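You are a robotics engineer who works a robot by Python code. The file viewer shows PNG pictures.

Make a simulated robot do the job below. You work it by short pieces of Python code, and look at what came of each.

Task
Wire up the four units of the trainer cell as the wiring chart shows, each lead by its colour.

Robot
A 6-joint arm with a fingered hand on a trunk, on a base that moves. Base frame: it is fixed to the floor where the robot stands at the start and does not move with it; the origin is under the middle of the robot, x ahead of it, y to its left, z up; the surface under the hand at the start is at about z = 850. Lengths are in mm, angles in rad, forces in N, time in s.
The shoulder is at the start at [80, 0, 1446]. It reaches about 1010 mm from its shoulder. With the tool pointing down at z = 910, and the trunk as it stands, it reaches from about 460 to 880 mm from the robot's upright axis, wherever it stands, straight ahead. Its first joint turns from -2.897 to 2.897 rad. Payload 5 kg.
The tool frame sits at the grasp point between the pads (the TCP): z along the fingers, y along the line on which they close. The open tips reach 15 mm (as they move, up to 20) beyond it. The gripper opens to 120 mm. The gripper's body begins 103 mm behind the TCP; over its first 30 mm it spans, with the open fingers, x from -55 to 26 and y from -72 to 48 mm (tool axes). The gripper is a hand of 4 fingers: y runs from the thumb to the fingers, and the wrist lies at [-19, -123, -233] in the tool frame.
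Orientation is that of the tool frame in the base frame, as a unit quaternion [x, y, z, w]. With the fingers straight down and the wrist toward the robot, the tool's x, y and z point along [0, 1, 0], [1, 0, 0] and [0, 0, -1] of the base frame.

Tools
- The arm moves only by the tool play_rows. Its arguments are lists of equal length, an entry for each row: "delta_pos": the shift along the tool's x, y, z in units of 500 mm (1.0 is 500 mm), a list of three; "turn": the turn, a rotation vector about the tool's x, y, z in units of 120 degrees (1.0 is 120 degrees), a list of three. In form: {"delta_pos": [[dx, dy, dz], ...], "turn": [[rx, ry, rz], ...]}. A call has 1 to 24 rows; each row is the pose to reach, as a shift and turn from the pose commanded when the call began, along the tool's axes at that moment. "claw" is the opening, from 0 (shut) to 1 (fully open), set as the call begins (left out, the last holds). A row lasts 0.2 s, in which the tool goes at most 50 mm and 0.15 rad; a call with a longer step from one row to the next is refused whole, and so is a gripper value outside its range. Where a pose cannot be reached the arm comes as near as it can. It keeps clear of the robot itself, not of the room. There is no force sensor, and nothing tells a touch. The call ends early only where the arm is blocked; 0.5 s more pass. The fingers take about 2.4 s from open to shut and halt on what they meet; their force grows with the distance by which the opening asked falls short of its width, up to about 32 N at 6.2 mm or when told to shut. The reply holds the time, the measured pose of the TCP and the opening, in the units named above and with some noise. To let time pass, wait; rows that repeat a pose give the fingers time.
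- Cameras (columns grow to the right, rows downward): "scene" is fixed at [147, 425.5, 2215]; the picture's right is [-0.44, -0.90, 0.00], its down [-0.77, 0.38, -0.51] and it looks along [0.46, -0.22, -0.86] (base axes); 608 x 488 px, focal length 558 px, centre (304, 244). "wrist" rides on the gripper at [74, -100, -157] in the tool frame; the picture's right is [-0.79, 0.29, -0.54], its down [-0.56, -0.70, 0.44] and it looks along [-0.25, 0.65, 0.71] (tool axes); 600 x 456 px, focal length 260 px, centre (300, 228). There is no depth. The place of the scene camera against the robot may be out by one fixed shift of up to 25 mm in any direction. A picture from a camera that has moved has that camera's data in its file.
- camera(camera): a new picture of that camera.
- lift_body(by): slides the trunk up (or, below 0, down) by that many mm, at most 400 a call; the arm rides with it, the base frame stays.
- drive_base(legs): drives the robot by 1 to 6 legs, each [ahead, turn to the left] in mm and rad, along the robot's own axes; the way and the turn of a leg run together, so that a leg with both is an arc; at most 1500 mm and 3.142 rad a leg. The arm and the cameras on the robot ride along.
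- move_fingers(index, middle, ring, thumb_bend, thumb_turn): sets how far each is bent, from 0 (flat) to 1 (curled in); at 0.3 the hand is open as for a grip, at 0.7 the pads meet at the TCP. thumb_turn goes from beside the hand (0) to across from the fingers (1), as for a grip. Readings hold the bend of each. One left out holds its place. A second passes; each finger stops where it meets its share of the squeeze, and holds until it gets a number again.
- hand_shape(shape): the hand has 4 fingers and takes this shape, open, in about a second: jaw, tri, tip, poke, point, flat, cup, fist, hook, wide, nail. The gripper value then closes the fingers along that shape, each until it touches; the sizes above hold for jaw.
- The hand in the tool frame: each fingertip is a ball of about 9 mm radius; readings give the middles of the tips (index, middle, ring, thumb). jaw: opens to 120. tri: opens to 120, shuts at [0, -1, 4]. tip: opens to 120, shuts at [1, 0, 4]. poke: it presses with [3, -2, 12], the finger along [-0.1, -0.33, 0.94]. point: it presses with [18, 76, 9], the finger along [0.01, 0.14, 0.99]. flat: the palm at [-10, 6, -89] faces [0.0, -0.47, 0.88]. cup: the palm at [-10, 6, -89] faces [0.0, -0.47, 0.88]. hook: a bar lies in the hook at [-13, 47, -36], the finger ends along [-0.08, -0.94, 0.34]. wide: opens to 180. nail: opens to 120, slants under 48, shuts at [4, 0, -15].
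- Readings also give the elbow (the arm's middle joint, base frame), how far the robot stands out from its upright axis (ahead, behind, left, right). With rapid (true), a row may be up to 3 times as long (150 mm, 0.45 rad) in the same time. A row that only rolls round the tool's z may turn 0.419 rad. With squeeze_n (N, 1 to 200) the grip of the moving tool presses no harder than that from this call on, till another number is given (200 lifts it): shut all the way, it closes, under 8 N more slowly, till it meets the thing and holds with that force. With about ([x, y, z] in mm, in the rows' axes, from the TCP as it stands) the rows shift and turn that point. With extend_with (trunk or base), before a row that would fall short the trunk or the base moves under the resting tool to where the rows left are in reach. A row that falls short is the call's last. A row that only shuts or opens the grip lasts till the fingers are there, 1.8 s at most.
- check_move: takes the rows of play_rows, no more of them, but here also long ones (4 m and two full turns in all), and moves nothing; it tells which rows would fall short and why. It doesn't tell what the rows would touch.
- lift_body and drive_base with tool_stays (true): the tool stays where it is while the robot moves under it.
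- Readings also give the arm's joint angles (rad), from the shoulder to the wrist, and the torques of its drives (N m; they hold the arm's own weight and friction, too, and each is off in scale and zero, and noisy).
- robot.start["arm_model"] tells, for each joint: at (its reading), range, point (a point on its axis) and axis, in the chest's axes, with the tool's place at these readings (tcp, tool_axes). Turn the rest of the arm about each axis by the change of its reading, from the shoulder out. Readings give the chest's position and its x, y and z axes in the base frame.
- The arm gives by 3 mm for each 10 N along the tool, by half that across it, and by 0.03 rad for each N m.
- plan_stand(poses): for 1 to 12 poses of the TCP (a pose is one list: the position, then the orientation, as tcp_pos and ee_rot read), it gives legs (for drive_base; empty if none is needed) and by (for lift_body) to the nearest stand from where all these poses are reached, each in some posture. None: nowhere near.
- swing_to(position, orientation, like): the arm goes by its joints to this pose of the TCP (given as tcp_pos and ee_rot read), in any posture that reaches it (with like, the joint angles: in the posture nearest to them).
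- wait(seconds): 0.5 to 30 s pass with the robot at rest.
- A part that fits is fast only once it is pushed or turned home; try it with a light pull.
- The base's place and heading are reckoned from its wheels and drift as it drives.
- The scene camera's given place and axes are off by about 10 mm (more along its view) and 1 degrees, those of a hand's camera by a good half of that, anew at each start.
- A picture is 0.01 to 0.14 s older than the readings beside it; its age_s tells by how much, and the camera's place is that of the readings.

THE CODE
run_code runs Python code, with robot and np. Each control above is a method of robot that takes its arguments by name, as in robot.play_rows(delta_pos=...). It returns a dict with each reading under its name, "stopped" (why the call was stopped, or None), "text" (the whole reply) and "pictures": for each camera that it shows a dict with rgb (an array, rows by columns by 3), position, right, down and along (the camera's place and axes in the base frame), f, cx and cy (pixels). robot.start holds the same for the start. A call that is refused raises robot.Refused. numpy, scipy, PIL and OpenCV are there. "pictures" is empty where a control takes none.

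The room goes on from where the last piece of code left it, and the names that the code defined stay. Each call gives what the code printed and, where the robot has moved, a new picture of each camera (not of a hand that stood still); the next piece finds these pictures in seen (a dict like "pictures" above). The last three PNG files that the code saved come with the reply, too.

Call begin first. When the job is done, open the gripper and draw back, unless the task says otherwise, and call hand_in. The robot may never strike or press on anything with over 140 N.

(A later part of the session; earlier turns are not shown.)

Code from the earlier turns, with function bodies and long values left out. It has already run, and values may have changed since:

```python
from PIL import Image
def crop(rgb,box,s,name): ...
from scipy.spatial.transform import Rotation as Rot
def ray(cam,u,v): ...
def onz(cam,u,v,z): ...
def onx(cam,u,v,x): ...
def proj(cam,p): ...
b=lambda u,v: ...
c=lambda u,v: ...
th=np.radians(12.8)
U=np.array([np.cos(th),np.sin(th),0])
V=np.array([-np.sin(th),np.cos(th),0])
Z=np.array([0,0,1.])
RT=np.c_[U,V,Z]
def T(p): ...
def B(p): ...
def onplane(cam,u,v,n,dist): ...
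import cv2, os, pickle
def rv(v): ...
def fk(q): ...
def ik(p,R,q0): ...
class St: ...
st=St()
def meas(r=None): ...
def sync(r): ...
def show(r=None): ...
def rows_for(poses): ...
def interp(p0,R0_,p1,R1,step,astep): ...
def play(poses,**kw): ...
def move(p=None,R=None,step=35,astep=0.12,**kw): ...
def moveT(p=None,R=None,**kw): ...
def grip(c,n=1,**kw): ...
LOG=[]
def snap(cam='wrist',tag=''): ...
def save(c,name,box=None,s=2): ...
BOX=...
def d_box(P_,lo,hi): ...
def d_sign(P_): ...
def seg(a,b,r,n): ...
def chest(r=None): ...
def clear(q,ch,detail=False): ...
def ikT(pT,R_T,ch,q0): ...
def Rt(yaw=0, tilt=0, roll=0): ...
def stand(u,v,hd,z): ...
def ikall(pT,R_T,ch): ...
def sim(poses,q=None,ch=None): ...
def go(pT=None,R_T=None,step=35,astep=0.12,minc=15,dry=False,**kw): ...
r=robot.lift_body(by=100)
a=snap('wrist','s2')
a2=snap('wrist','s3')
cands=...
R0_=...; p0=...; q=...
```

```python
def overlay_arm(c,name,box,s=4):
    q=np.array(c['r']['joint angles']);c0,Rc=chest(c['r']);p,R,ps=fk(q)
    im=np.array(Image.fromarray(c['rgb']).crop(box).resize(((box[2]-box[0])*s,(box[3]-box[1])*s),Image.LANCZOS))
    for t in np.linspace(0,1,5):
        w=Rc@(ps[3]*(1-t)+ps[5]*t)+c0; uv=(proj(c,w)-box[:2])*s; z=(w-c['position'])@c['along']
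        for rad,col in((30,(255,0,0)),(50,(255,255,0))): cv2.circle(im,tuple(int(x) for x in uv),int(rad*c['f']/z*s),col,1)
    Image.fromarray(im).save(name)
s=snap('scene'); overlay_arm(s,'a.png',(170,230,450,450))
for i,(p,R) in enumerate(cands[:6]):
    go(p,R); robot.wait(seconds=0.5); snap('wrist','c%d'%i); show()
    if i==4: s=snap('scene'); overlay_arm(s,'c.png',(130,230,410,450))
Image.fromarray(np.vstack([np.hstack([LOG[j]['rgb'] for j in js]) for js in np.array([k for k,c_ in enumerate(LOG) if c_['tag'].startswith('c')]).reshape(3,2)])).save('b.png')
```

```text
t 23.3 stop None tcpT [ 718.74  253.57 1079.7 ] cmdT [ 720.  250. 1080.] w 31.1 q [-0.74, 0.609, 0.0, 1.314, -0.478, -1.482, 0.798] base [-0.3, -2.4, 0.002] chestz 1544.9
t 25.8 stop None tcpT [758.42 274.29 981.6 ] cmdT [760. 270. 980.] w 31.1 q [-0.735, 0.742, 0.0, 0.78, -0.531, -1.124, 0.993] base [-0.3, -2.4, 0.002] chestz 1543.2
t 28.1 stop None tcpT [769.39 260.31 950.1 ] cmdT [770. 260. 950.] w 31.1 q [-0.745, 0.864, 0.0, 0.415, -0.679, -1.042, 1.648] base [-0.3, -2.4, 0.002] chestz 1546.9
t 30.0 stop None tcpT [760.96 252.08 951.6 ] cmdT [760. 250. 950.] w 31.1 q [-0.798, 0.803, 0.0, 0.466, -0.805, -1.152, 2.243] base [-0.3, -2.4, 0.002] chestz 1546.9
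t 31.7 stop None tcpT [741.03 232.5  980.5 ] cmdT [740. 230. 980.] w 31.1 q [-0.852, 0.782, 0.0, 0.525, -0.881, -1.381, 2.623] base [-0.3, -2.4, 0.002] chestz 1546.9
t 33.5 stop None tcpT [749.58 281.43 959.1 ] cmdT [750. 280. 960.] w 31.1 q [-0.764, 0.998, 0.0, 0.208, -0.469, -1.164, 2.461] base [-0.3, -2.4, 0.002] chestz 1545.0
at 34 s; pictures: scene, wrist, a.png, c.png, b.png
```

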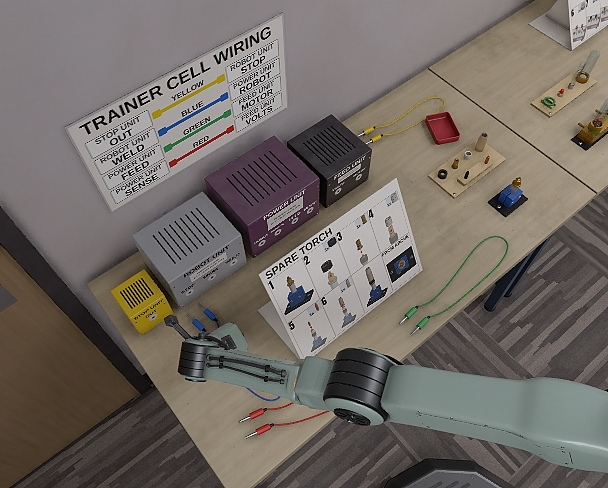

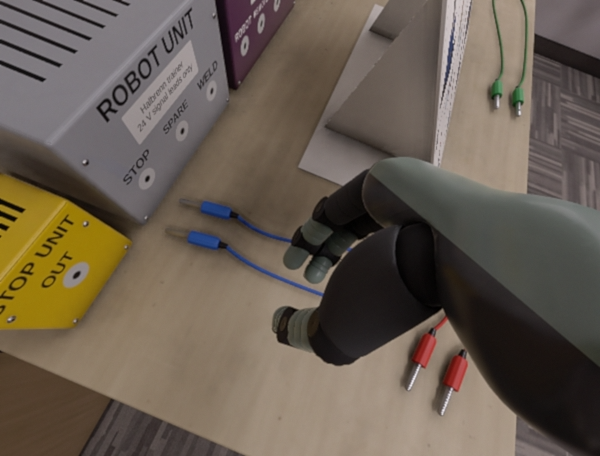

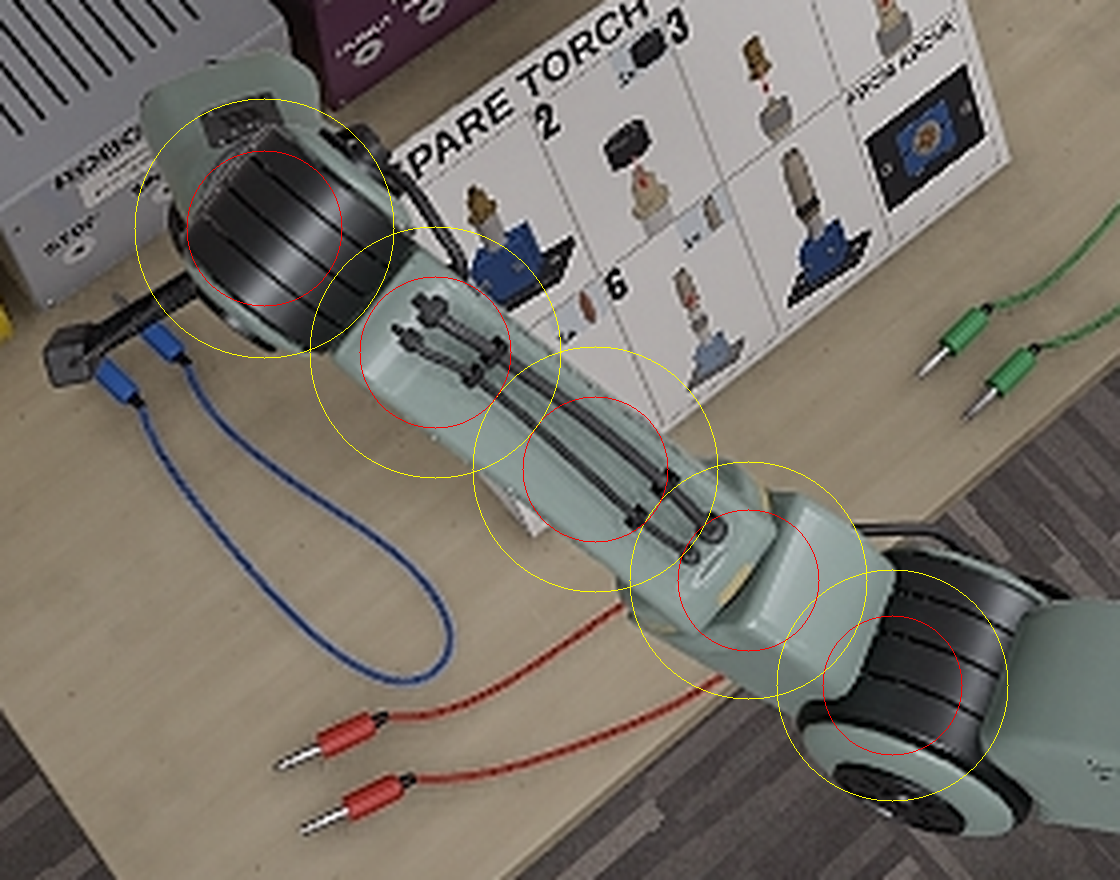

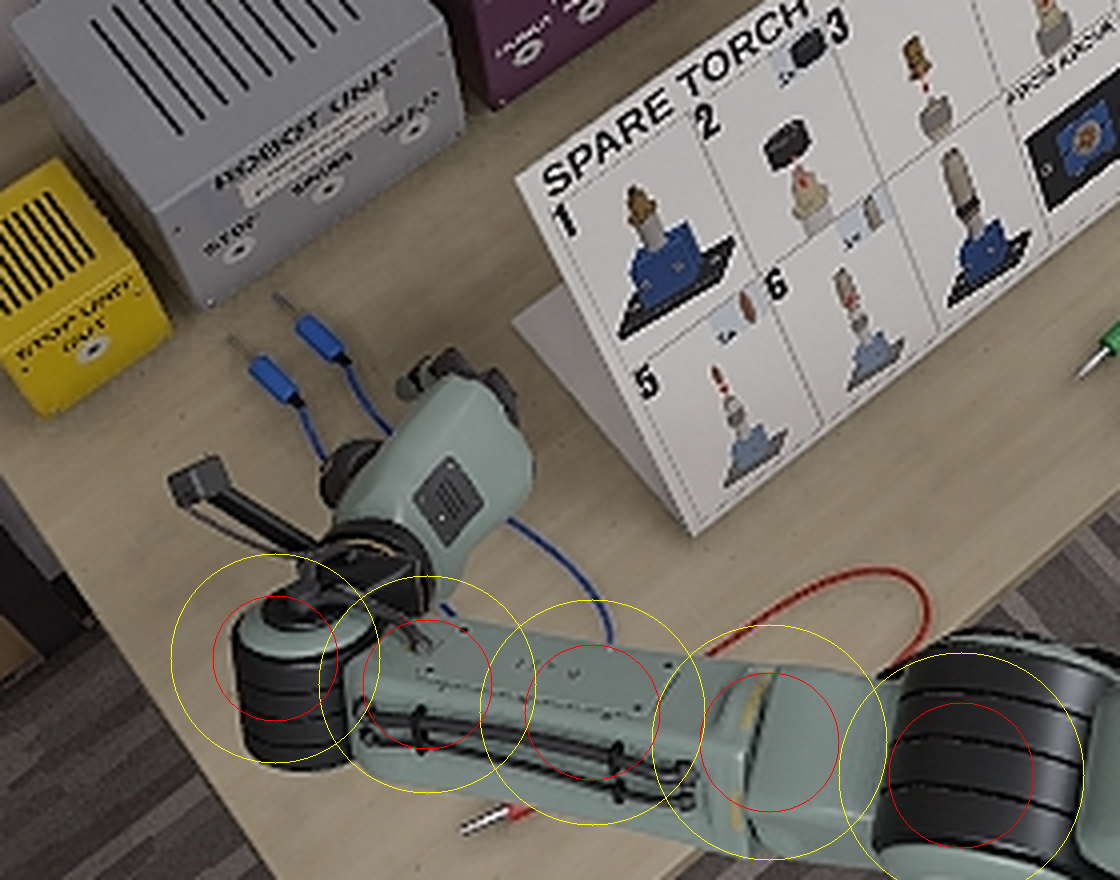

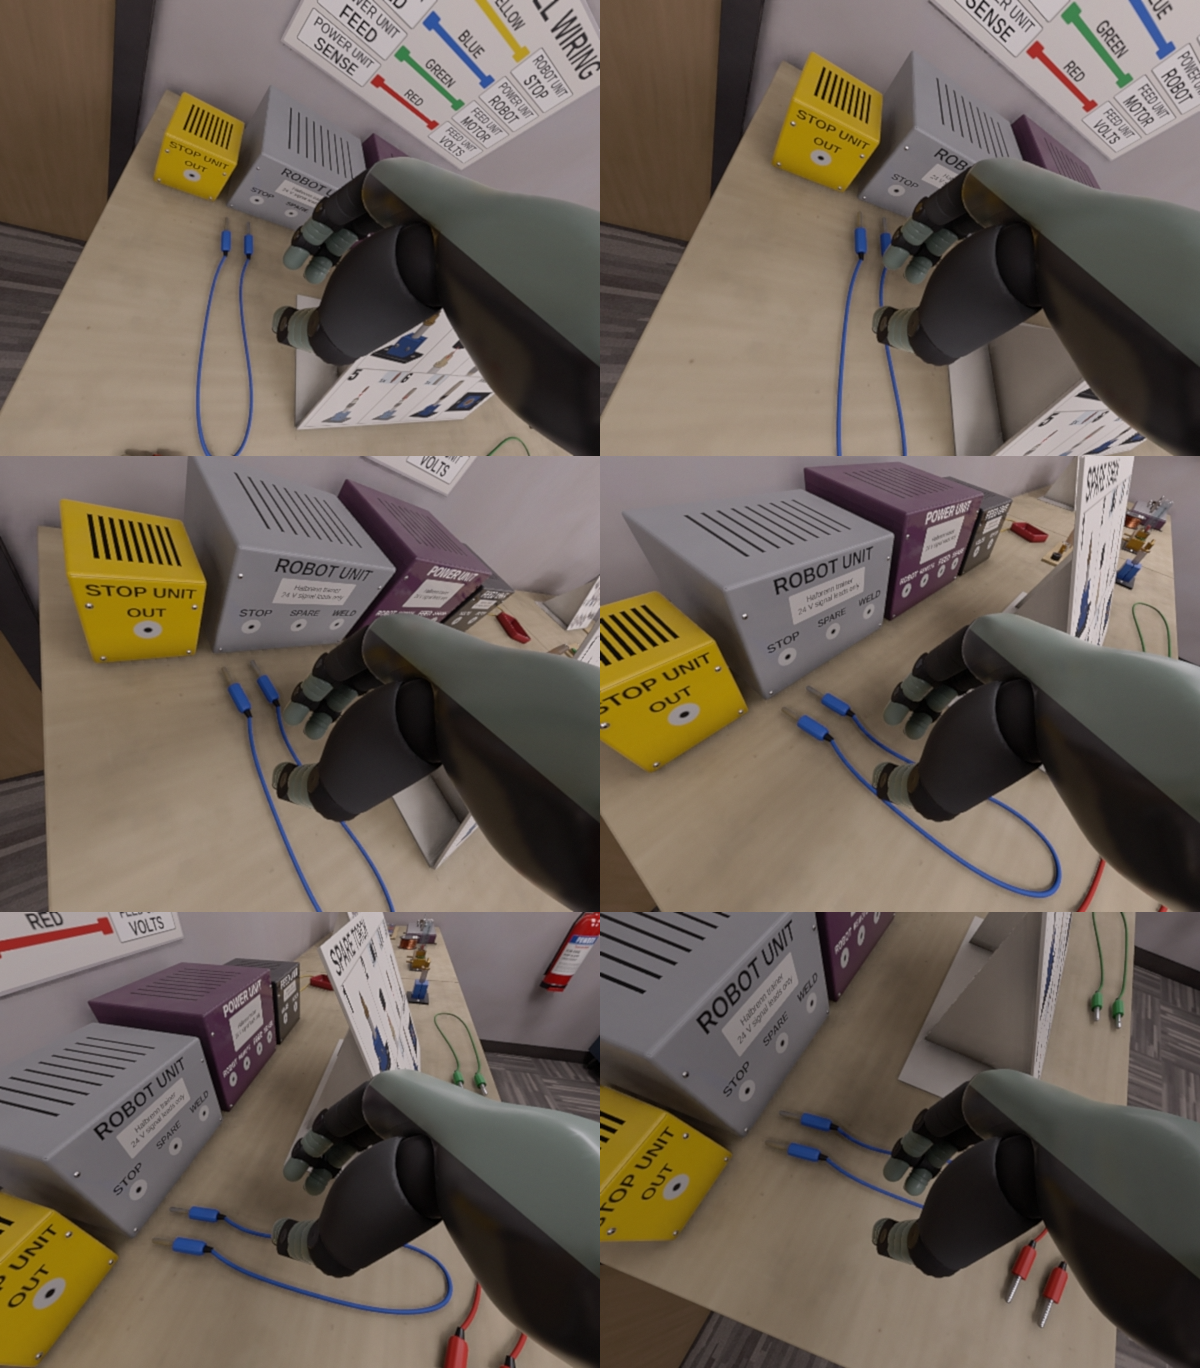

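```python
HM=np.full((456,600),255,np.uint8)
cv2.fillPoly(HM,[np.array([(265,300),(272,245),(305,200),(372,150),(420,150),(600,200),(600,456),(520,456),(440,330),(345,375),(265,345)])],0)
sift=cv2.SIFT_create(nfeatures=3000,contrastThreshold=0.02)
def feats(c):
    if 'kp' not in c:
        g=cv2.cvtColor(c['rgb'],cv2.COLOR_RGB2GRAY)
        g2=cv2.resize(g,None,fx=2,fy=2,interpolation=cv2.INTER_CUBIC)
        kp,de=sift.detectAndCompute(g2,cv2.resize(HM,None,fx=2,fy=2))
        # continuous pixel coords (pixel centre = i+0.5)
        c['kp']=(np.array([k.pt for k in kp])-0.25+0.5)/2; de=np.sqrt(de/de.sum(1,keepdims=True)); c['de']=de.astype(np.float32)
    return c['kp'],c['de']
def camR(c): return Rot.from_matrix(np.c_[c['right'],c['down'],c['along']]).as_matrix()
WV=[c for c in LOG if c['cam']=='wrist' and c['tag'][0] in 'sc']
for c_ in WV:
    p,R=meas(c_['r']); print(c_['tag'],R.T@(c_['position']-p),Rot.from_matrix(R.T@camR(c_)).as_rotvec()*100,len(feats(c_)[0]))
def tri(rays):
    A=np.zeros((3,3));b_=np.zeros(3)
    for o,d in rays:
        M=np.eye(3)-np.outer(d,d);A+=M;b_+=M@o
    return np.linalg.solve(A,b_)
bf=cv2.BFMatcher()
def matches(a,b_,tol=6):
    ka,da=feats(a);kb,db=feats(b_);out=[]
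    for m,n in bf.knnMatch(da,db,k=2):
        if m.distance<0.8*n.distance:
            ra,rb=ray(a,*ka[m.queryIdx]),ray(b_,*kb[m.trainIdx])
            if ra[1]@rb[1]>0.998: continue
            X=tri([ra,rb])
            if (X-ra[0])@ra[1]<80 or (X-rb[0])@rb[1]<80 or np.linalg.norm(X-ra[0])>900: continue
            if np.linalg.norm(proj(a,X)-ka[m.queryIdx])<tol and np.linalg.norm(proj(b_,X)-kb[m.trainIdx])<tol: out.append((m.queryIdx,m.trainIdx))
    return out
def tracks(views):
    par={}
    def find(x):
        while par.setdefault(x,x)!=x: x=par[x]
        return x
    for i in range(len(views)):
        for j in range(i+1,len(views)):
            for a,b_ in matches(views[i],views[j]): par[find((i,a))]=find((j,b_))
    G={}
    for x in list(par): G.setdefault(find(x),[]).append(x)
    out=[]
    for g in G.values():
        if len({i for i,_ in g})==len(g): out.append([(i,views[i]['kp'][k]) for i,k in g])
    return out
TR=tracks(WV); print(len(TR),np.bincount([len(t) for t in TR]))
```

```text
s1 [  76.3   -97.86 -157.29] [-61.05  84.04 245.35] 2182
s2 [  75.56  -98.37 -156.67] [-61.04  83.77 245.25] 2720
s3 [  77.14  -99.98 -155.64] [-60.71  83.98 245.36] 2292
c0 [  74.14  -99.   -157.13] [-60.59  83.91 245.32] 1917
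c1 [  73.23  -97.68 -156.88] [-60.66  83.86 245.42] 1305
c2 [  76.81 -100.46 -157.55] [-60.63  83.65 245.32] 1265
c3 [  75.18 -101.41 -155.64] [-61.31  83.69 245.26] 1899
c4 [  72.97 -100.78 -157.03] [-60.7   83.82 245.35] 2140
c5 [  74.23 -100.64 -156.82] [-60.86  84.09 245.3 ] 1160
1450 [   0    0 1032  249  115   32   19    3]
at 34 s; pictures: none, as the robot has not moved
```

```python
def fkw(r):
    c0,Rc=chest(r);p,R,_=fk(np.array(r['joint angles']));return Rc@p+c0,Rc@R
for i in range(8):
    r=robot.camera(camera='wrist');c_=r['pictures']['wrist']
    print(r.get('clock'),r.get('tcp_pos'),r.get('ee_rot'),c_['position'],Rot.from_matrix(camR(c_)).as_rotvec()*100,r.get('joint angles'),r.get('chest position'))
print(r['text'])
for i in range(4):
    r=robot.wait(seconds=0.5);print(r['tcp_pos'],r['ee_rot'],fkw(r)[0],r['joint angles'],r['chest position'])
```

```text
None None None [ 674.6  479.8 1155.7] [  92.01 -293.2    57.73] None None
None None None [ 674.6  479.8 1155.7] [  92.01 -293.2    57.73] None None
None None None [ 674.6  479.8 1155.7] [  92.01 -293.2    57.73] None None
None None None [ 674.6  479.8 1155.7] [  92.01 -293.2    57.73] None None
None None None [ 674.6  479.8 1155.7] [  92.01 -293.2    57.73] None None
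None None None [ 674.6  479.8 1155.7] [  92.01 -293.2    57.73] None None
None None None [ 674.6  479.8 1155.7] [  92.01 -293.2    57.73] None None
None None None [ 674.6  479.8 1155.7] [  92.01 -293.2    57.73] None None
taken
[668.6, 440.5, 959.2] [0.967, 0.08, 0.154, -0.186] [668.75 439.66 959.22] [-0.764, 0.998, 0.0, 0.209, -0.469, -1.166, 2.459] [0.3, 0.1, 1545.0]
[668.6, 440.4, 959.2] [0.967, 0.08, 0.155, -0.186] [668.81 439.56 959.29] [-0.764, 0.998, 0.0, 0.209, -0.469, -1.166, 2.459] [0.3, 0.0, 1545.0]
[668.5, 440.4, 959.2] [0.967, 0.08, 0.155, -0.186] [668.71 439.56 959.29] [-0.764, 0.998, 0.0, 0.209, -0.469, -1.166, 2.459] [0.2, 0.0, 1545.0]
[668.5, 440.4, 959.3] [0.967, 0.08, 0.155, -0.186] [668.71 439.56 959.29] [-0.764, 0.998, 0.0, 0.209, -0.469, -1.166, 2.459] [0.2, 0.0, 1545.0]
at 36 s; pictures: scene, wrist
```

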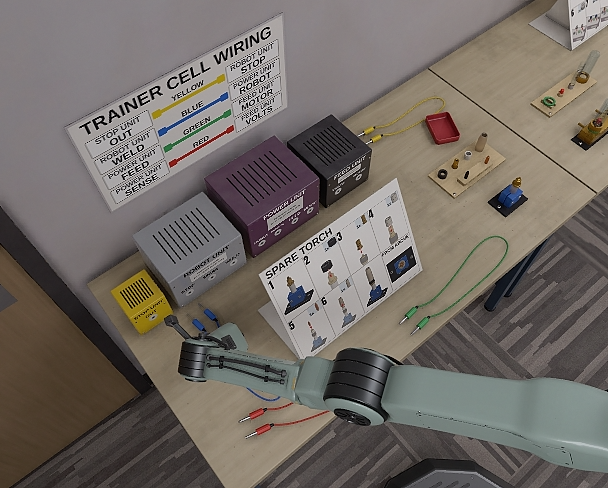

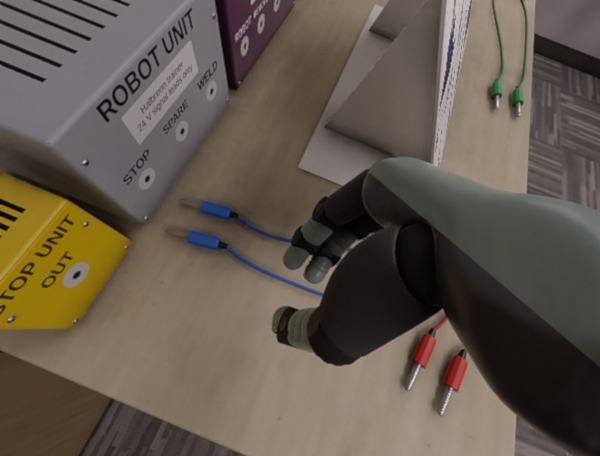

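```python
def settle(t=0.8):
    st.r=robot.wait(seconds=t); return st.r
_snap=snap
def snap(cam='wrist',tag='',t=0.8):
    if t: settle(t)
    return _snap(cam,tag)
c_=snap('wrist','c5b');p,R=meas();print(R.T@(c_['position']-p),Rot.from_matrix(R.T@camR(c_)).as_rotvec()*100)
from scipy.sparse import lil_matrix
def corr(c,x,dv=None):
    R=camR(c);p=np.array(c['position'])+R@x[:3];R=R@rv(x[3:6])
    if dv is not None: p=p+dv[:3];R=rv(dv[3:])@R
    return dict(position=p,right=R[:,0],down=R[:,1],along=R[:,2],f=c['f']*(1+x[6]),cx=c['cx'],cy=c['cy'])
def BA(views,TR,x0=None,fitf=False,sp=0.3,sr=0.0005,iters=15,fixx=False,verbose=True):
    # Gauss-Newton with the points eliminated; per-view pose slack with priors sp (mm), sr (rad)
    nv=len(views);x=np.zeros(7+6*nv)
    if x0 is not None: x[:7]=x0
    vi=np.array([i for t in TR for i,_ in t]);uv=np.array([k for t in TR for _,k in t]);ti=np.array([j for j,t in enumerate(TR) for _ in t])
    def cams(x):
        cs=[corr(v,x[:7],x[7+6*i:13+6*i]) for i,v in enumerate(views)]
        return np.array([c['position'] for c in cs]),np.array([np.c_[c['right'],c['down'],c['along']] for c in cs]),cs[0]['f']
    def res(x,X):
        Pp,Rr,f=cams(x);q=np.einsum('nij,ni->nj',Rr[vi],X[ti]-Pp[vi]);return q[:,:2]/q[:,2:]*f+[300,228]-uv
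    X=np.array([tri([ray(corr(views[i],x[:7]),*k) for i,k in t]) for t in TR])
    sig=np.r_[[8]*3,[.02]*3,0.02 if fitf else 1e-7,np.tile([sp]*3+[sr]*3,nv)];mu=np.zeros(len(x))
    if fixx: sig[:7]=[1e-4]*3+[1e-7]*4;mu[:7]=x0
    eps=np.r_[[1e-3]*3,[1e-6]*4,np.tile([1e-3]*3+[1e-6]*3,nv)]
    for it in range(iters):
        r=res(x,X);e=np.linalg.norm(r,axis=1);s=max(0.3,3*0.6**it);w=1/(1+(e/s)**2)**2/0.3**2
        Jc=np.stack([(res(x+np.eye(len(x))[k]*eps[k],X)-r)/eps[k] for k in range(len(x))],2)
        Jx=np.stack([(res(x,X+np.eye(3)[k]*1e-3)-r)/1e-3 for k in range(3)],2)
        H=np.einsum('n,nai,naj->ij',w,Jc,Jc,optimize=True)+np.diag(1/sig**2);g=np.einsum('n,nai,na->i',w,Jc,r)+(x-mu)/sig**2
        Hx=np.zeros((len(TR),3,3));np.add.at(Hx,ti,np.einsum('n,nai,naj->nij',w,Jx,Jx));Hx+=np.eye(3)*1e-6
        Hc=np.zeros((len(TR),3,len(x)));np.add.at(Hc,ti,np.einsum('n,nai,naj->nij',w,Jx,Jc))
        gx=np.zeros((len(TR),3));np.add.at(gx,ti,np.einsum('n,nai,na->ni',w,Jx,r))
        Hi=np.linalg.inv(Hx);K=Hi@Hc
        S=H-np.einsum('tai,taj->ij',Hc,K,optimize=True);gs=g-np.einsum('tai,ta->i',K,gx)
        dx=-np.linalg.solve(S,gs);X=X-np.einsum('tab,tb->ta',Hi,gx+Hc@dx);x=x+dx
    e=np.linalg.norm(res(x,X),axis=1);sd=np.sqrt(np.diag(np.linalg.inv(S)))
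    if verbose:
        print('med',np.median(e).round(3),'inl',(e<1).mean().round(2),'t',x[:3],'r mrad',x[3:6]*1e3,'f%',round(x[6]*100,2),'sd',sd[:3],sd[3:7]*1e3)
    return x,X,e
for ff in (False,True):
    x,X,e=BA(WV,TR,fitf=ff)
    print(x[7:].reshape(-1,6)*[1,1,1,1e3,1e3,1e3])
x,X,e=BA(WV,TR,sp=2,sr=0.003);print(x[7:].reshape(-1,6)*[1,1,1,1e3,1e3,1e3])
```

```text
[  74.11 -100.72 -156.72] [-60.83  84.09 245.29]
med 0.08 inl 0.92 t [ 0.29 -3.2   2.7 ] r mrad [6.47 7.29 0.88] f% -0.0 sd [0.38 0.35 1.01] [0.72 0.5  0.73 0.  ]
[[ 0.21 -0.01 -0.42 -0.17  0.42 -0.09]
 [-0.18  0.09  0.59 -0.13 -0.69  0.03]
 [-0.13 -0.42 -0.19 -0.15  0.25 -0.48]
 [ 0.07  0.65  0.03  1.04  0.27 -0.14]
 [-0.05  0.21 -0.21 -0.43  0.06  0.76]
 [-0.03 -0.38  0.23 -0.3  -0.42 -0.27]
 [-0.17 -0.63 -0.23  0.18  0.19 -0.34]
 [ 0.04  0.04 -0.02 -0.35  0.12  0.19]
 [ 0.23  0.45  0.22  0.19 -0.14  0.21]]
med 0.079 inl 0.92 t [ 0.33 -3.17  2.83] r mrad [6.52 7.29 0.89] f% -0.07 sd [0.38 0.35 1.03] [0.72 0.5  0.73 1.21]
[[ 0.2  -0.01 -0.4  -0.17  0.41 -0.1 ]
 [-0.17  0.08  0.59 -0.13 -0.69  0.03]
 [-0.1  -0.45 -0.22 -0.16  0.25 -0.47]
 [ 0.08  0.64  0.01  1.03  0.29 -0.13]
 [-0.05  0.23 -0.23 -0.44  0.06  0.78]
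 [-0.03 -0.36  0.22 -0.3  -0.41 -0.24]
 [-0.18 -0.62 -0.22  0.2   0.19 -0.34]
 [ 0.02  0.04  0.01 -0.33  0.12  0.14]
 [ 0.24  0.46  0.22  0.2  -0.14  0.19]]
med 0.077 inl 0.92 t [ 0.56 -3.23  1.6 ] r mrad [5.93 6.48 2.74] f% -0.0 sd [1.91 1.63 4.72] [2.22 1.91 3.51 0.  ]
[[ 0.25  0.19 -0.13 -0.45  1.88  0.35]
 [-0.57  0.31  0.91 -0.11 -0.09  0.23]
 [-0.27 -0.9  -0.17  0.15 -0.41 -0.13]
 [ 0.3   0.83  0.24  1.02  0.03 -0.4 ]
 [ 0.12  0.51 -0.36 -0.82 -0.82  0.59]
 [-0.2  -0.49  0.07  0.03 -1.67  0.1 ]
 [-0.17 -0.83 -0.37  0.45 -0.16 -0.25]
 [ 0.22 -0.08 -0.19 -0.51  0.67 -0.41]
 [ 0.32  0.47  0.    0.84  0.83 -0.01]]
at 37 s; pictures: scene, wrist
```

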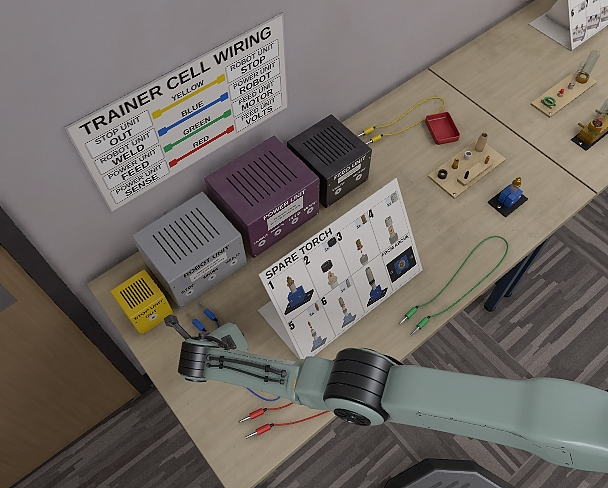

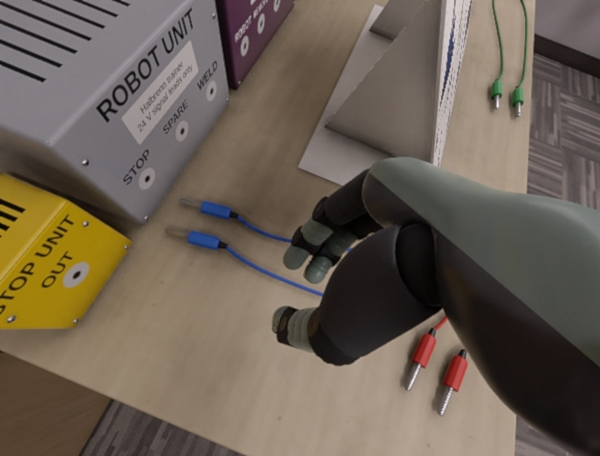

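```python
x,X,e=BA(WV,TR,verbose=False);HE=x[:7].copy()
CV={v['tag']:dict(corr(v,HE,x[7+6*i:13+6*i]),rgb=v['rgb']) for i,v in enumerate(WV)}
def cc(c): return dict(corr(c,HE),rgb=c['rgb'])
ti=np.array([j for j,t in enumerate(TR) for _ in t]);emax=np.zeros(len(TR));np.maximum.at(emax,ti,e);n=np.array([len(t) for t in TR])
XT=X@RT;ok=emax<0.4
def fitplane(Q,it=200,tol=1.0):
    rs=np.random.RandomState(0);best=None
    for _ in range(it):
        s=Q[rs.choice(len(Q),3,replace=False)];nn=np.cross(s[1]-s[0],s[2]-s[0]);nn/=np.linalg.norm(nn)+1e-9;m=np.abs((Q-s[0])@nn)<tol
        if best is None or m.sum()>best.sum(): best=m
    c0=Q[best].mean(0);nn=np.linalg.svd(Q[best]-c0)[2][2];return c0,nn*np.sign(nn[np.argmax(abs(nn))]),best.sum(),len(Q)
def sel(lo,hi): return XT[ok&(XT>lo).all(1)&(XT<hi).all(1)]
for k,lo,hi in [('stop',[890,270,860],[940,390,980]),('rob',[890,40,860],[940,260,1000]),('pow',[890,-225,860],[940,20,1020]),('table',[440,-600,830],[910,420,870]),('sign',[580,-330,870],[770,110,1120]),('robtop',[930,40,980],[1100,260,1030]),('powtop',[930,-225,1000],[1120,20,1050]),('chart',[1100,-400,1050],[1200,400,1500])]:
    Q=sel(lo,hi)
    if len(Q)>5:
        c0,nn,a,b_=fitplane(Q);print(k,c0,(nn*1000).round(),a,b_)
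def rect(c,o,ex,ey,w,h,s):
    # picture of a plane patch centred on o (bench frame); s px per mm
    gx,gy=np.meshgrid((np.arange(int(w*s))+.5)/s-w/2,(np.arange(int(h*s))+.5)/s-h/2)
    Pw=(np.array(o)+gx[...,None]*np.array(ex)+gy[...,None]*np.array(ey))@RT.T-c['position']
    z=Pw@c['along'];u=c['cx']+c['f']*(Pw@c['right'])/z-.5;v=c['cy']+c['f']*(Pw@c['down'])/z-.5
    return cv2.remap(c['rgb'],u.astype(np.float32),v.astype(np.float32),cv2.INTER_CUBIC)
def t3(obs): 
    Xx=tri([ray(CV[k],*uv) for k,uv in obs.items()]);return T(Xx),[np.linalg.norm(proj(CV[k],Xx)-uv).round(1) for k,uv in obs.items()]
print('sign TR',t3({'s1':(457/2,579/2),'c4':(346,912-912+0)}) if False else '')
print('sign TL',t3({'s3':(641/2,584/2),'c4':(322,959-912)}))
print('sign FL',t3({'s3':(458/2,848/2),'c0':(296,429),'c2':(433,868-456)}))
print('sign backL',t3({'s3':(483/2,616/2),'c0':(297,295),'c5':(299,168)}))
save(CV['c5'],'a.png',(130,150,290,290),7);save(CV['c5'],'b.png',(380,300,500,430),7)
```

```text
stop [938.09 332.41 935.4 ] [1000.  -11.  -12.] 64 83
rob [936.45 167.63 941.87] [1000.  -12.   -5.] 158 228
pow [934.29 -69.57 964.38] [1000.   -3.  -13.] 34 94
table [678.56  16.88 856.18] [   5.   -1. 1000.] 9 20
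sign [669.62 -49.86 957.46] [ 864.  -10. -503.] 52 52
robtop [947.07 166.23 987.82] [-111.   37.  993.] 44 44
powtop [ 934.7   -85.43 1007.23] [ 942.    2. -334.] 17 33
chart [1170.    -98.56 1158.21] [1000.   -9.    1.] 220 452
sign TR 
sign TL (array([ 763.35,  103.61, 1104.19]), [np.float64(1.9), np.float64(3.2)])
sign FL (array([611.19, 109.87, 848.34]), [np.float64(0.3), np.float64(0.5), np.float64(0.6)])
sign backL (array([800.89, 113.35, 853.38]), [np.float64(0.1), np.float64(0.1), np.float64(0.0)])
at 37 s; pictures: a.png, b.png
```

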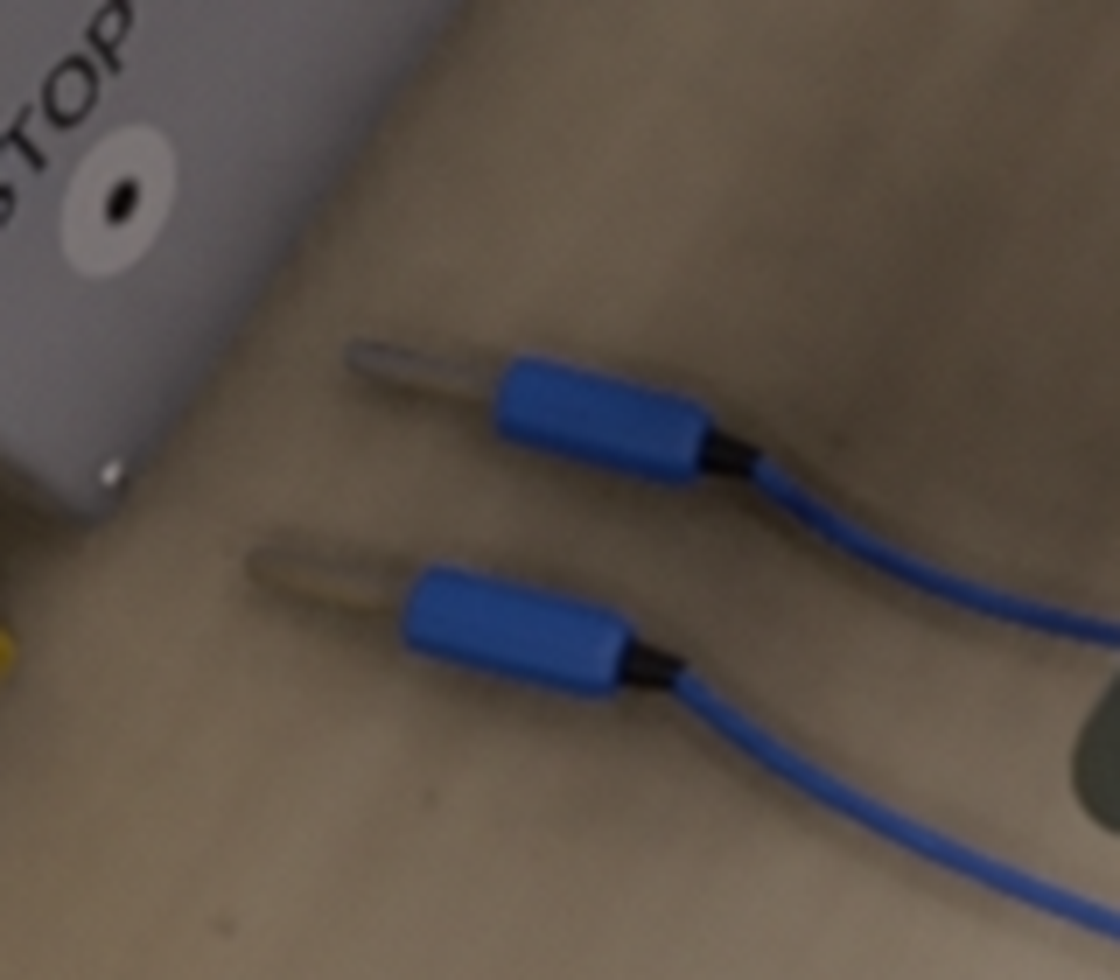

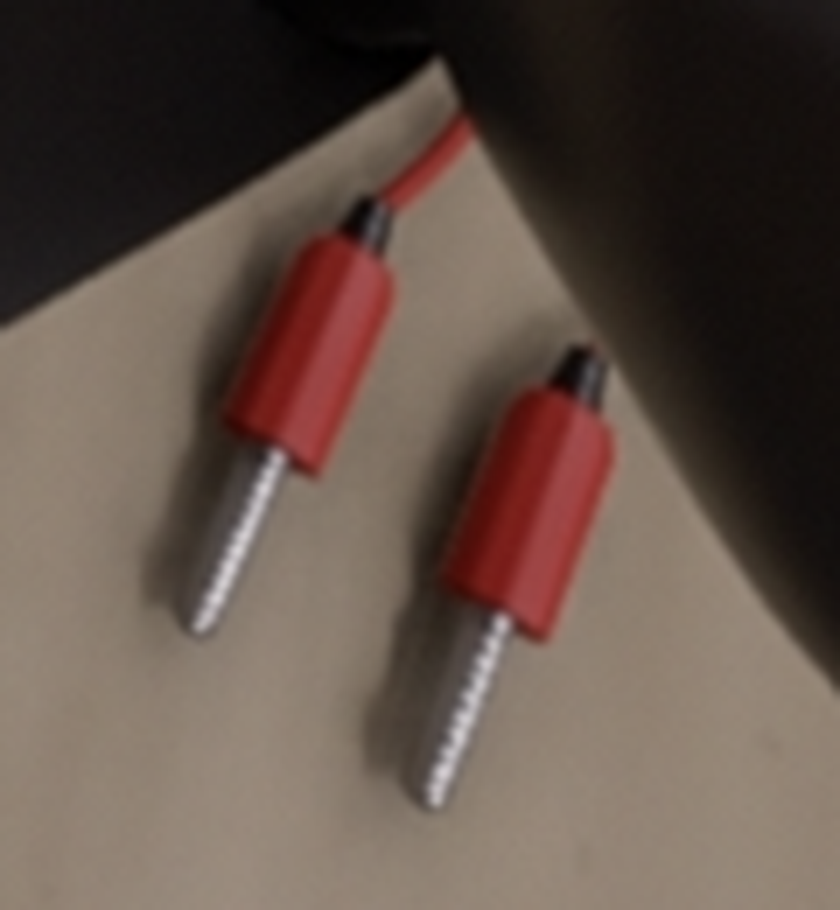

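```python
RT_old=RT.copy()
def setframe(deg):
    global th,U,V,RT
    th=np.radians(deg);U=np.array([np.cos(th),np.sin(th),0]);V=np.array([-np.sin(th),np.cos(th),0]);RT=np.c_[U,V,Z]
setframe(12.2);XT=X@RT
for k,lo,hi in [('stop',[890,270,860],[960,400,970]),('rob',[890,40,860],[960,270,990]),('pow',[890,-225,860],[960,30,1000]),('feed',[890,-420,860],[960,-240,990]),('sign',[580,-330,870],[790,120,1120]),('robtop',[950,40,980],[1100,260,1030]),('powtop',[950,-225,1000],[1120,20,1050])]:
    Q=sel(lo,hi)
    if len(Q)>5:
        c0,nn,a,b_=fitplane(Q);print(k,c0,(nn*1000).round(),a,b_)
ims=[rect(CV[k],[935,180,925],[0,-1,0],[0,0,-1],480,190,2.5) for k in('c2','c3','c5')]
Image.fromarray(np.vstack(ims)).save('a.png')
ims=[rect(CV[k],[865,248,858],[0,-1,0],[-1,0,0],100,130,4) for k in('s3','c0','c2','c3','c4','c5')]
Image.fromarray(np.vstack([np.hstack(ims[:3]),np.hstack(ims[3:])])).save('b.png')
```

```text
stop [934.66 341.94 935.08] [1000.    4.  -12.] 64 89
rob [934.52 178.77 940.47] [1000.   -3.    0.] 157 230
pow [934.12 -42.05 952.19] [1000.   -3.    8.] 28 63
feed [ 933.5  -295.73  935.97] [1000.  -14.    9.] 7 13
sign [670.1  -42.85 957.46] [ 865.   -1. -503.] 52 52
robtop [1006.7   170.92  997.55] [  12.   -8. 1000.] 6 7
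at 37 s; pictures: a.png, b.png
```

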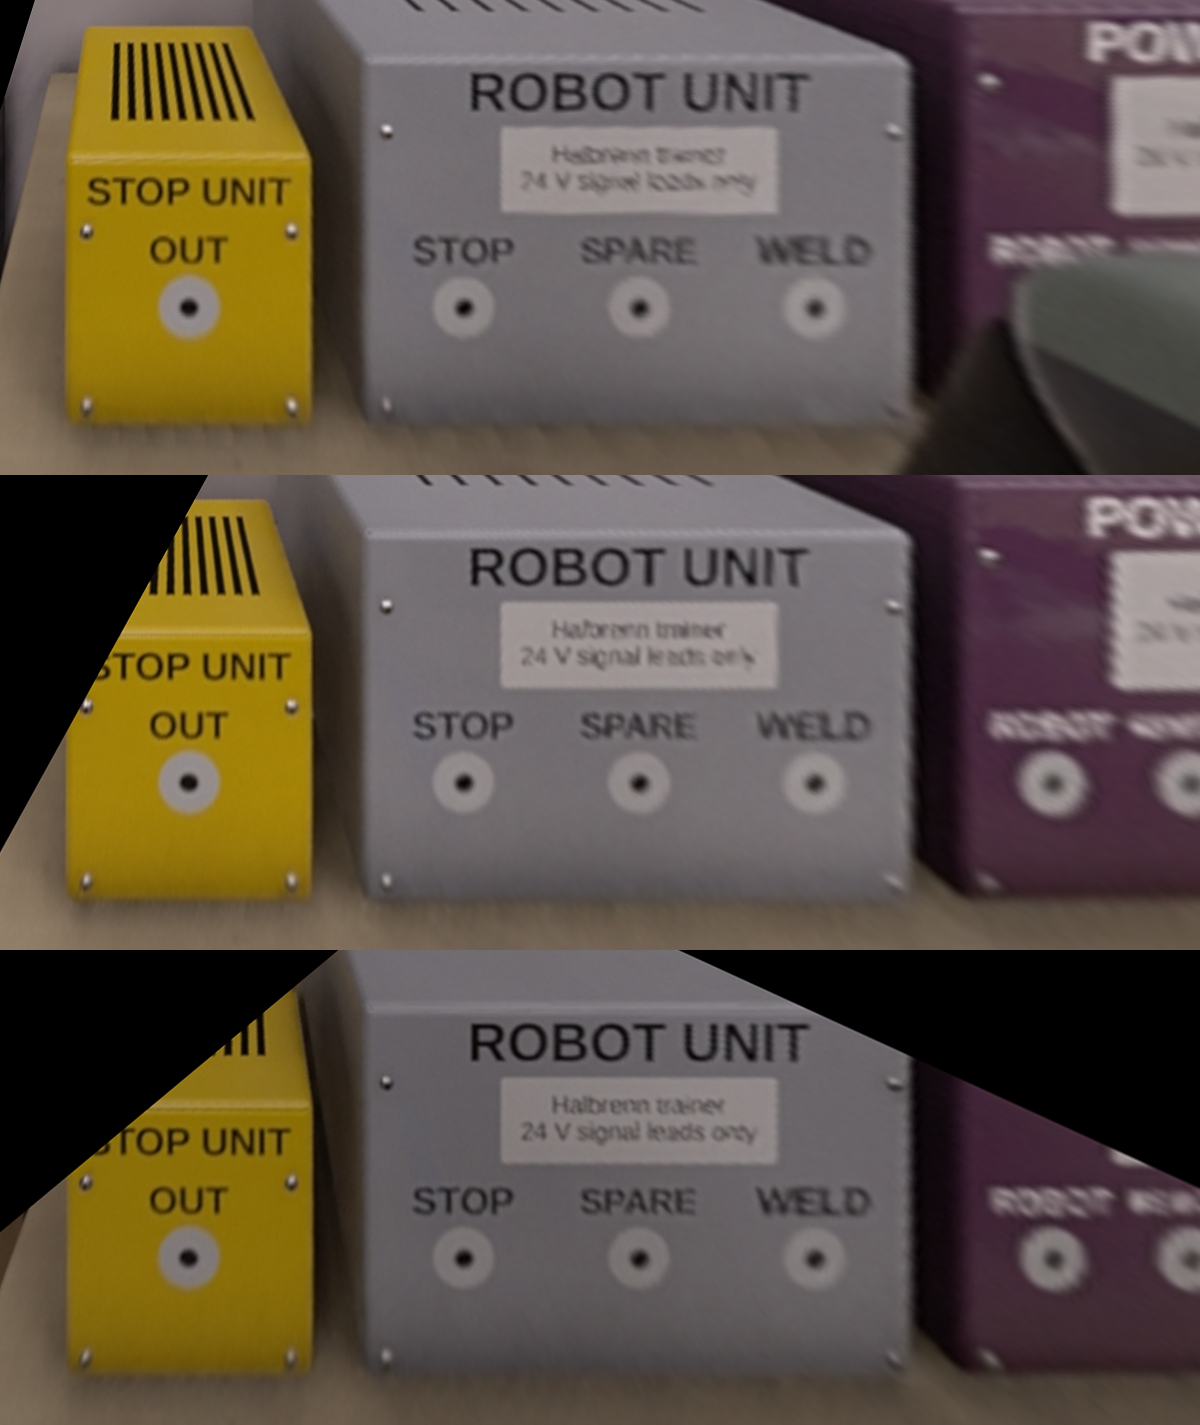

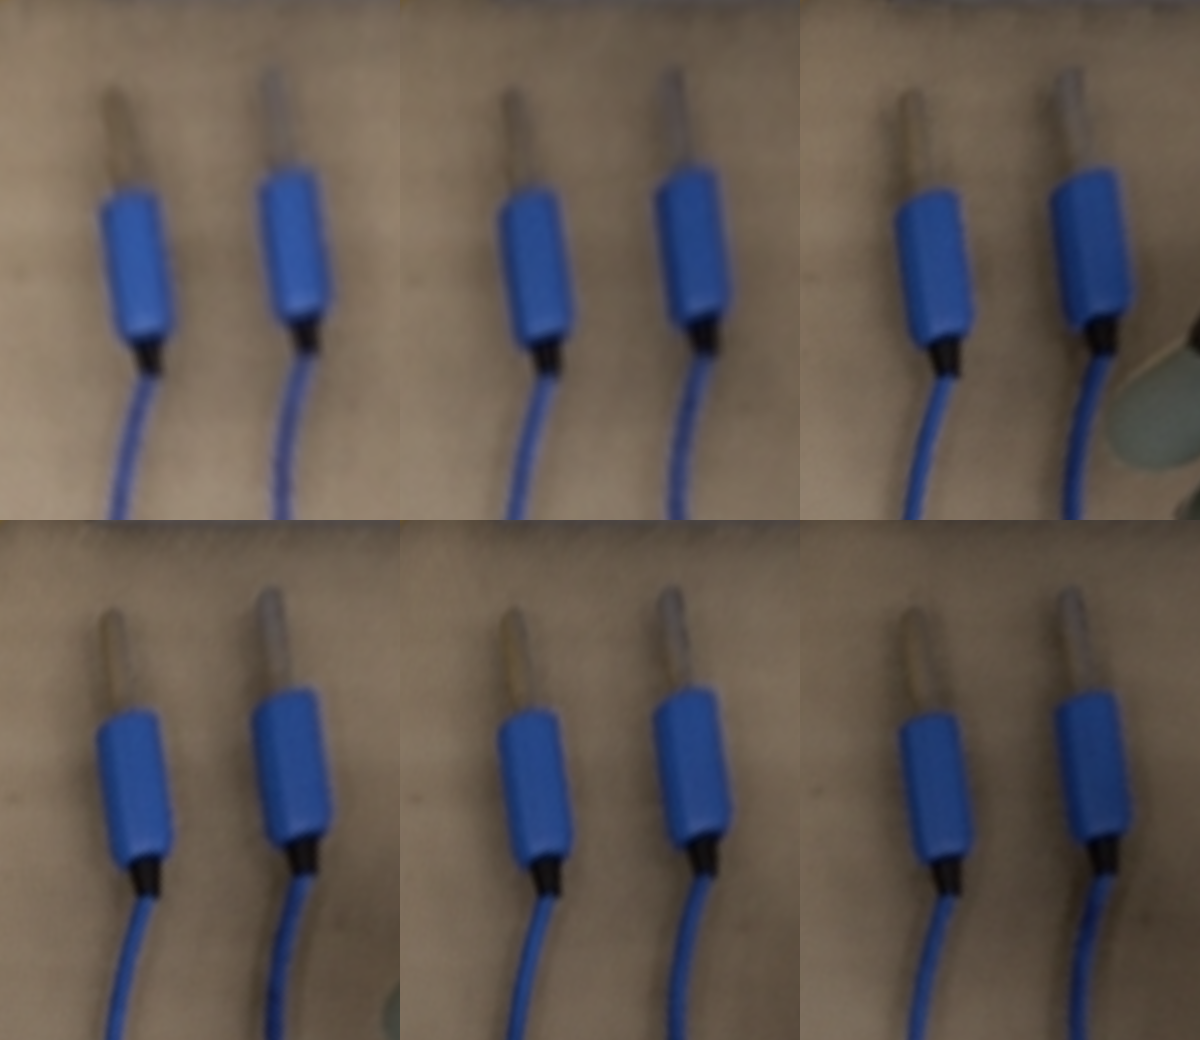

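```python
def ringfit(c,pT,n=(1,0,0)):
    # centre of a socket ring in the face plane through pT, by symmetry matching
    s=4;im=rect(c,pT,[0,-1,0],[0,0,-1],50,50,s).astype(np.float32);g=im[...,2]+im[...,1]*0.5
    yy,xx=np.mgrid[:120,:120];rr=np.hypot(xx-59.5,yy-59.5)/s
    tpl=cv2.GaussianBlur(np.where(rr<3.6,-1.0,np.where(rr<12.3,1,0)).astype(np.float32),(0,0),4)
    m=cv2.matchTemplate(g,tpl,cv2.TM_CCOEFF_NORMED);j,i=np.unravel_index(m.argmax(),m.shape)
    if not(0<i<m.shape[1]-1 and 0<j<m.shape[0]-1): return None,0
    di=(m[j,i-1]-m[j,i+1])/2/(m[j,i-1]-2*m[j,i]+m[j,i+1]);dj=(m[j-1,i]-m[j+1,i])/2/(m[j-1,i]-2*m[j,i]+m[j+1,i])
    return np.array(pT,float)+np.array([0,-(i+di-40)/s,-(j+dj-40)/s]),float(m.max())
SOCK={'OUT':[934.6,344,897],'STOP':[934.6,234,897],'SPARE':[934.6,164,897],'WELD':[934.6,94,897],'ROBOT':[934.6,-1,897],'REMOTE':[934.6,-58,897],'FEED':[934.6,-115,897],'SENSE':[934.6,-172,897],'VOLTS':[934.6,-274,897],'MOTOR':[934.6,-354,897]}
def socktri(views,pT,thr=0.72,verbose=True):
    rays=[];used=[]
    for k,c_ in views.items():
        uv=proj(c_,B(pT))
        if not(12<uv[0]<588 and 12<uv[1]<444) or HM[int(uv[1]),int(uv[0])]==0: continue
        q,sc=ringfit(c_,pT)
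        if sc>thr: d=B(q)-c_['position'];rays.append((c_['position'],d/np.linalg.norm(d)));used.append((k,q[1:].round(1).tolist(),round(sc,2)))
    if verbose: print('   ',used)
    return T(tri(rays)) if len(rays)>1 else None
for k in SOCK:
    r_=socktri(CV,SOCK[k]);print(k,r_)
    if r_ is not None: SOCK[k]=np.array([934.6,r_[1],897.0]) if abs(r_[0]-934.6)<2 else np.array(SOCK[k],float)
nS=B([0.865,-0.001,-0.503]);nS/=np.linalg.norm(nS);dS=nS@B([670.1,-42.85,957.46])
for k,cn,uv in[('TR','s1',(457/2,579/2)),('FR','s1',(274/2,858/2)),('TL','s3',(641/2,584/2)),('FL','s3',(458/2,848/2))]: print(k,T(onplane(CV[cn],*uv,nS,dS)))
print('top edge',T(onplane(CV['s1'],0,405/2,nS,dS)),T(onplane(CV['s2'],0,514/2,nS,dS)))
for k,cn,uv in[('powTL','s1',(43/2,213/2)),('powTR','s1',(374/2,378/2)),('feedTL','s1',(394/2,412/2)),('feedTR','s1',(555/2,487/2)),('feedBR','s1',(501/2,533/2))]: print(k,T(onplane(CV[cn],*uv,U,934.6)))
```

```text
[('s3', [344.3, 897.8], 0.89), ('c0', [344.3, 897.4], 0.94), ('c1', [344.3, 897.5], 0.96), ('c2', [344.4, 897.5], 0.97), ('c3', [344.4, 897.4], 0.97), ('c4', [344.4, 897.6], 0.97), ('c5', [344.4, 897.5], 0.97)]
OUT [934.75 344.37 897.35]
    [('s3', [234.6, 897.6], 0.93), ('c0', [234.6, 897.3], 0.92), ('c1', [234.6, 897.4], 0.91), ('c2', [234.6, 897.3], 0.89), ('c3', [234.6, 897.3], 0.89), ('c4', [234.7, 897.3], 0.89), ('c5', [234.6, 897.2], 0.89)]
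STOP [934.72 234.56 897.18]
    [('s2', [163.3, 898.1], 0.93), ('s3', [164.6, 897.4], 0.92), ('c0', [164.7, 897.2], 0.93), ('c2', [164.5, 897.2], 0.91), ('c3', [164.5, 897.1], 0.91), ('c4', [164.6, 897.2], 0.9), ('c5', [164.6, 897.1], 0.9)]
SPARE [935.36 163.97 896.28]
    [('s2', [93.5, 898.1], 0.94), ('s3', [94.8, 897.5], 0.91), ('c2', [94.5, 897.1], 0.93), ('c3', [94.4, 897.0], 0.92), ('c4', [94.6, 897.1], 0.92), ('c5', [94.5, 897.0], 0.9)]
WELD [935.2   93.9  896.42]
    [('s1', [-1.7, 898.1], 0.91), ('s2', [-1.1, 898.0], 0.89), ('c3', [-0.5, 897.0], 0.91), ('c4', [-0.2, 897.0], 0.91), ('c5', [-0.6, 896.9], 0.92)]
ROBOT [935.16  -1.12 896.53]
    [('s1', [-56.6, 898.0], 0.91), ('s2', [-55.9, 898.1], 0.88), ('c3', [-55.7, 896.9], 0.88), ('c4', [-55.4, 897.0], 0.89), ('c5', [-55.8, 896.8], 0.9)]
REMOTE [935.06 -56.16 896.63]
    [('s1', [-116.3, 897.8], 0.9), ('s2', [-115.9, 897.8], 0.85), ('c3', [-115.9, 896.9], 0.85), ('c4', [-115.4, 896.9], 0.85)]
FEED [ 934.98 -116.14  896.74]
    [('s1', [-171.3, 897.7], 0.9), ('s2', [-170.7, 897.9], 0.86), ('c3', [-171.4, 896.8], 0.82), ('c4', [-170.7, 896.9], 0.82)]
SENSE [ 934.88 -171.16  896.86]
    [('s1', [-276.0, 897.6], 0.85), ('c3', [-276.6, 896.7], 0.73), ('c4', [-275.5, 896.8], 0.75)]
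VOLTS [ 934.72 -276.03  896.82]
    [('s1', [-355.8, 897.5], 0.84)]
MOTOR None
TR [ 760.48 -301.23 1113.4 ]
FR [ 610.62 -300.52  855.68]
TL [ 760.88  118.49 1113.26]
FL [610.06 118.26 853.88]
top edge [ 760.65  -86.74 1113.26] [ 761.66  106.76 1114.62]
powTL [ 934.6    29.05 1019.89]
powTR [ 934.6  -201.67 1020.26]
feedTL [ 934.6  -227.95  988.05]
feedTR [ 934.6  -395.79  992.31]
feedBR [ 934.6  -396.45  857.57]
at 37 s; pictures: none, as the robot has not moved
```

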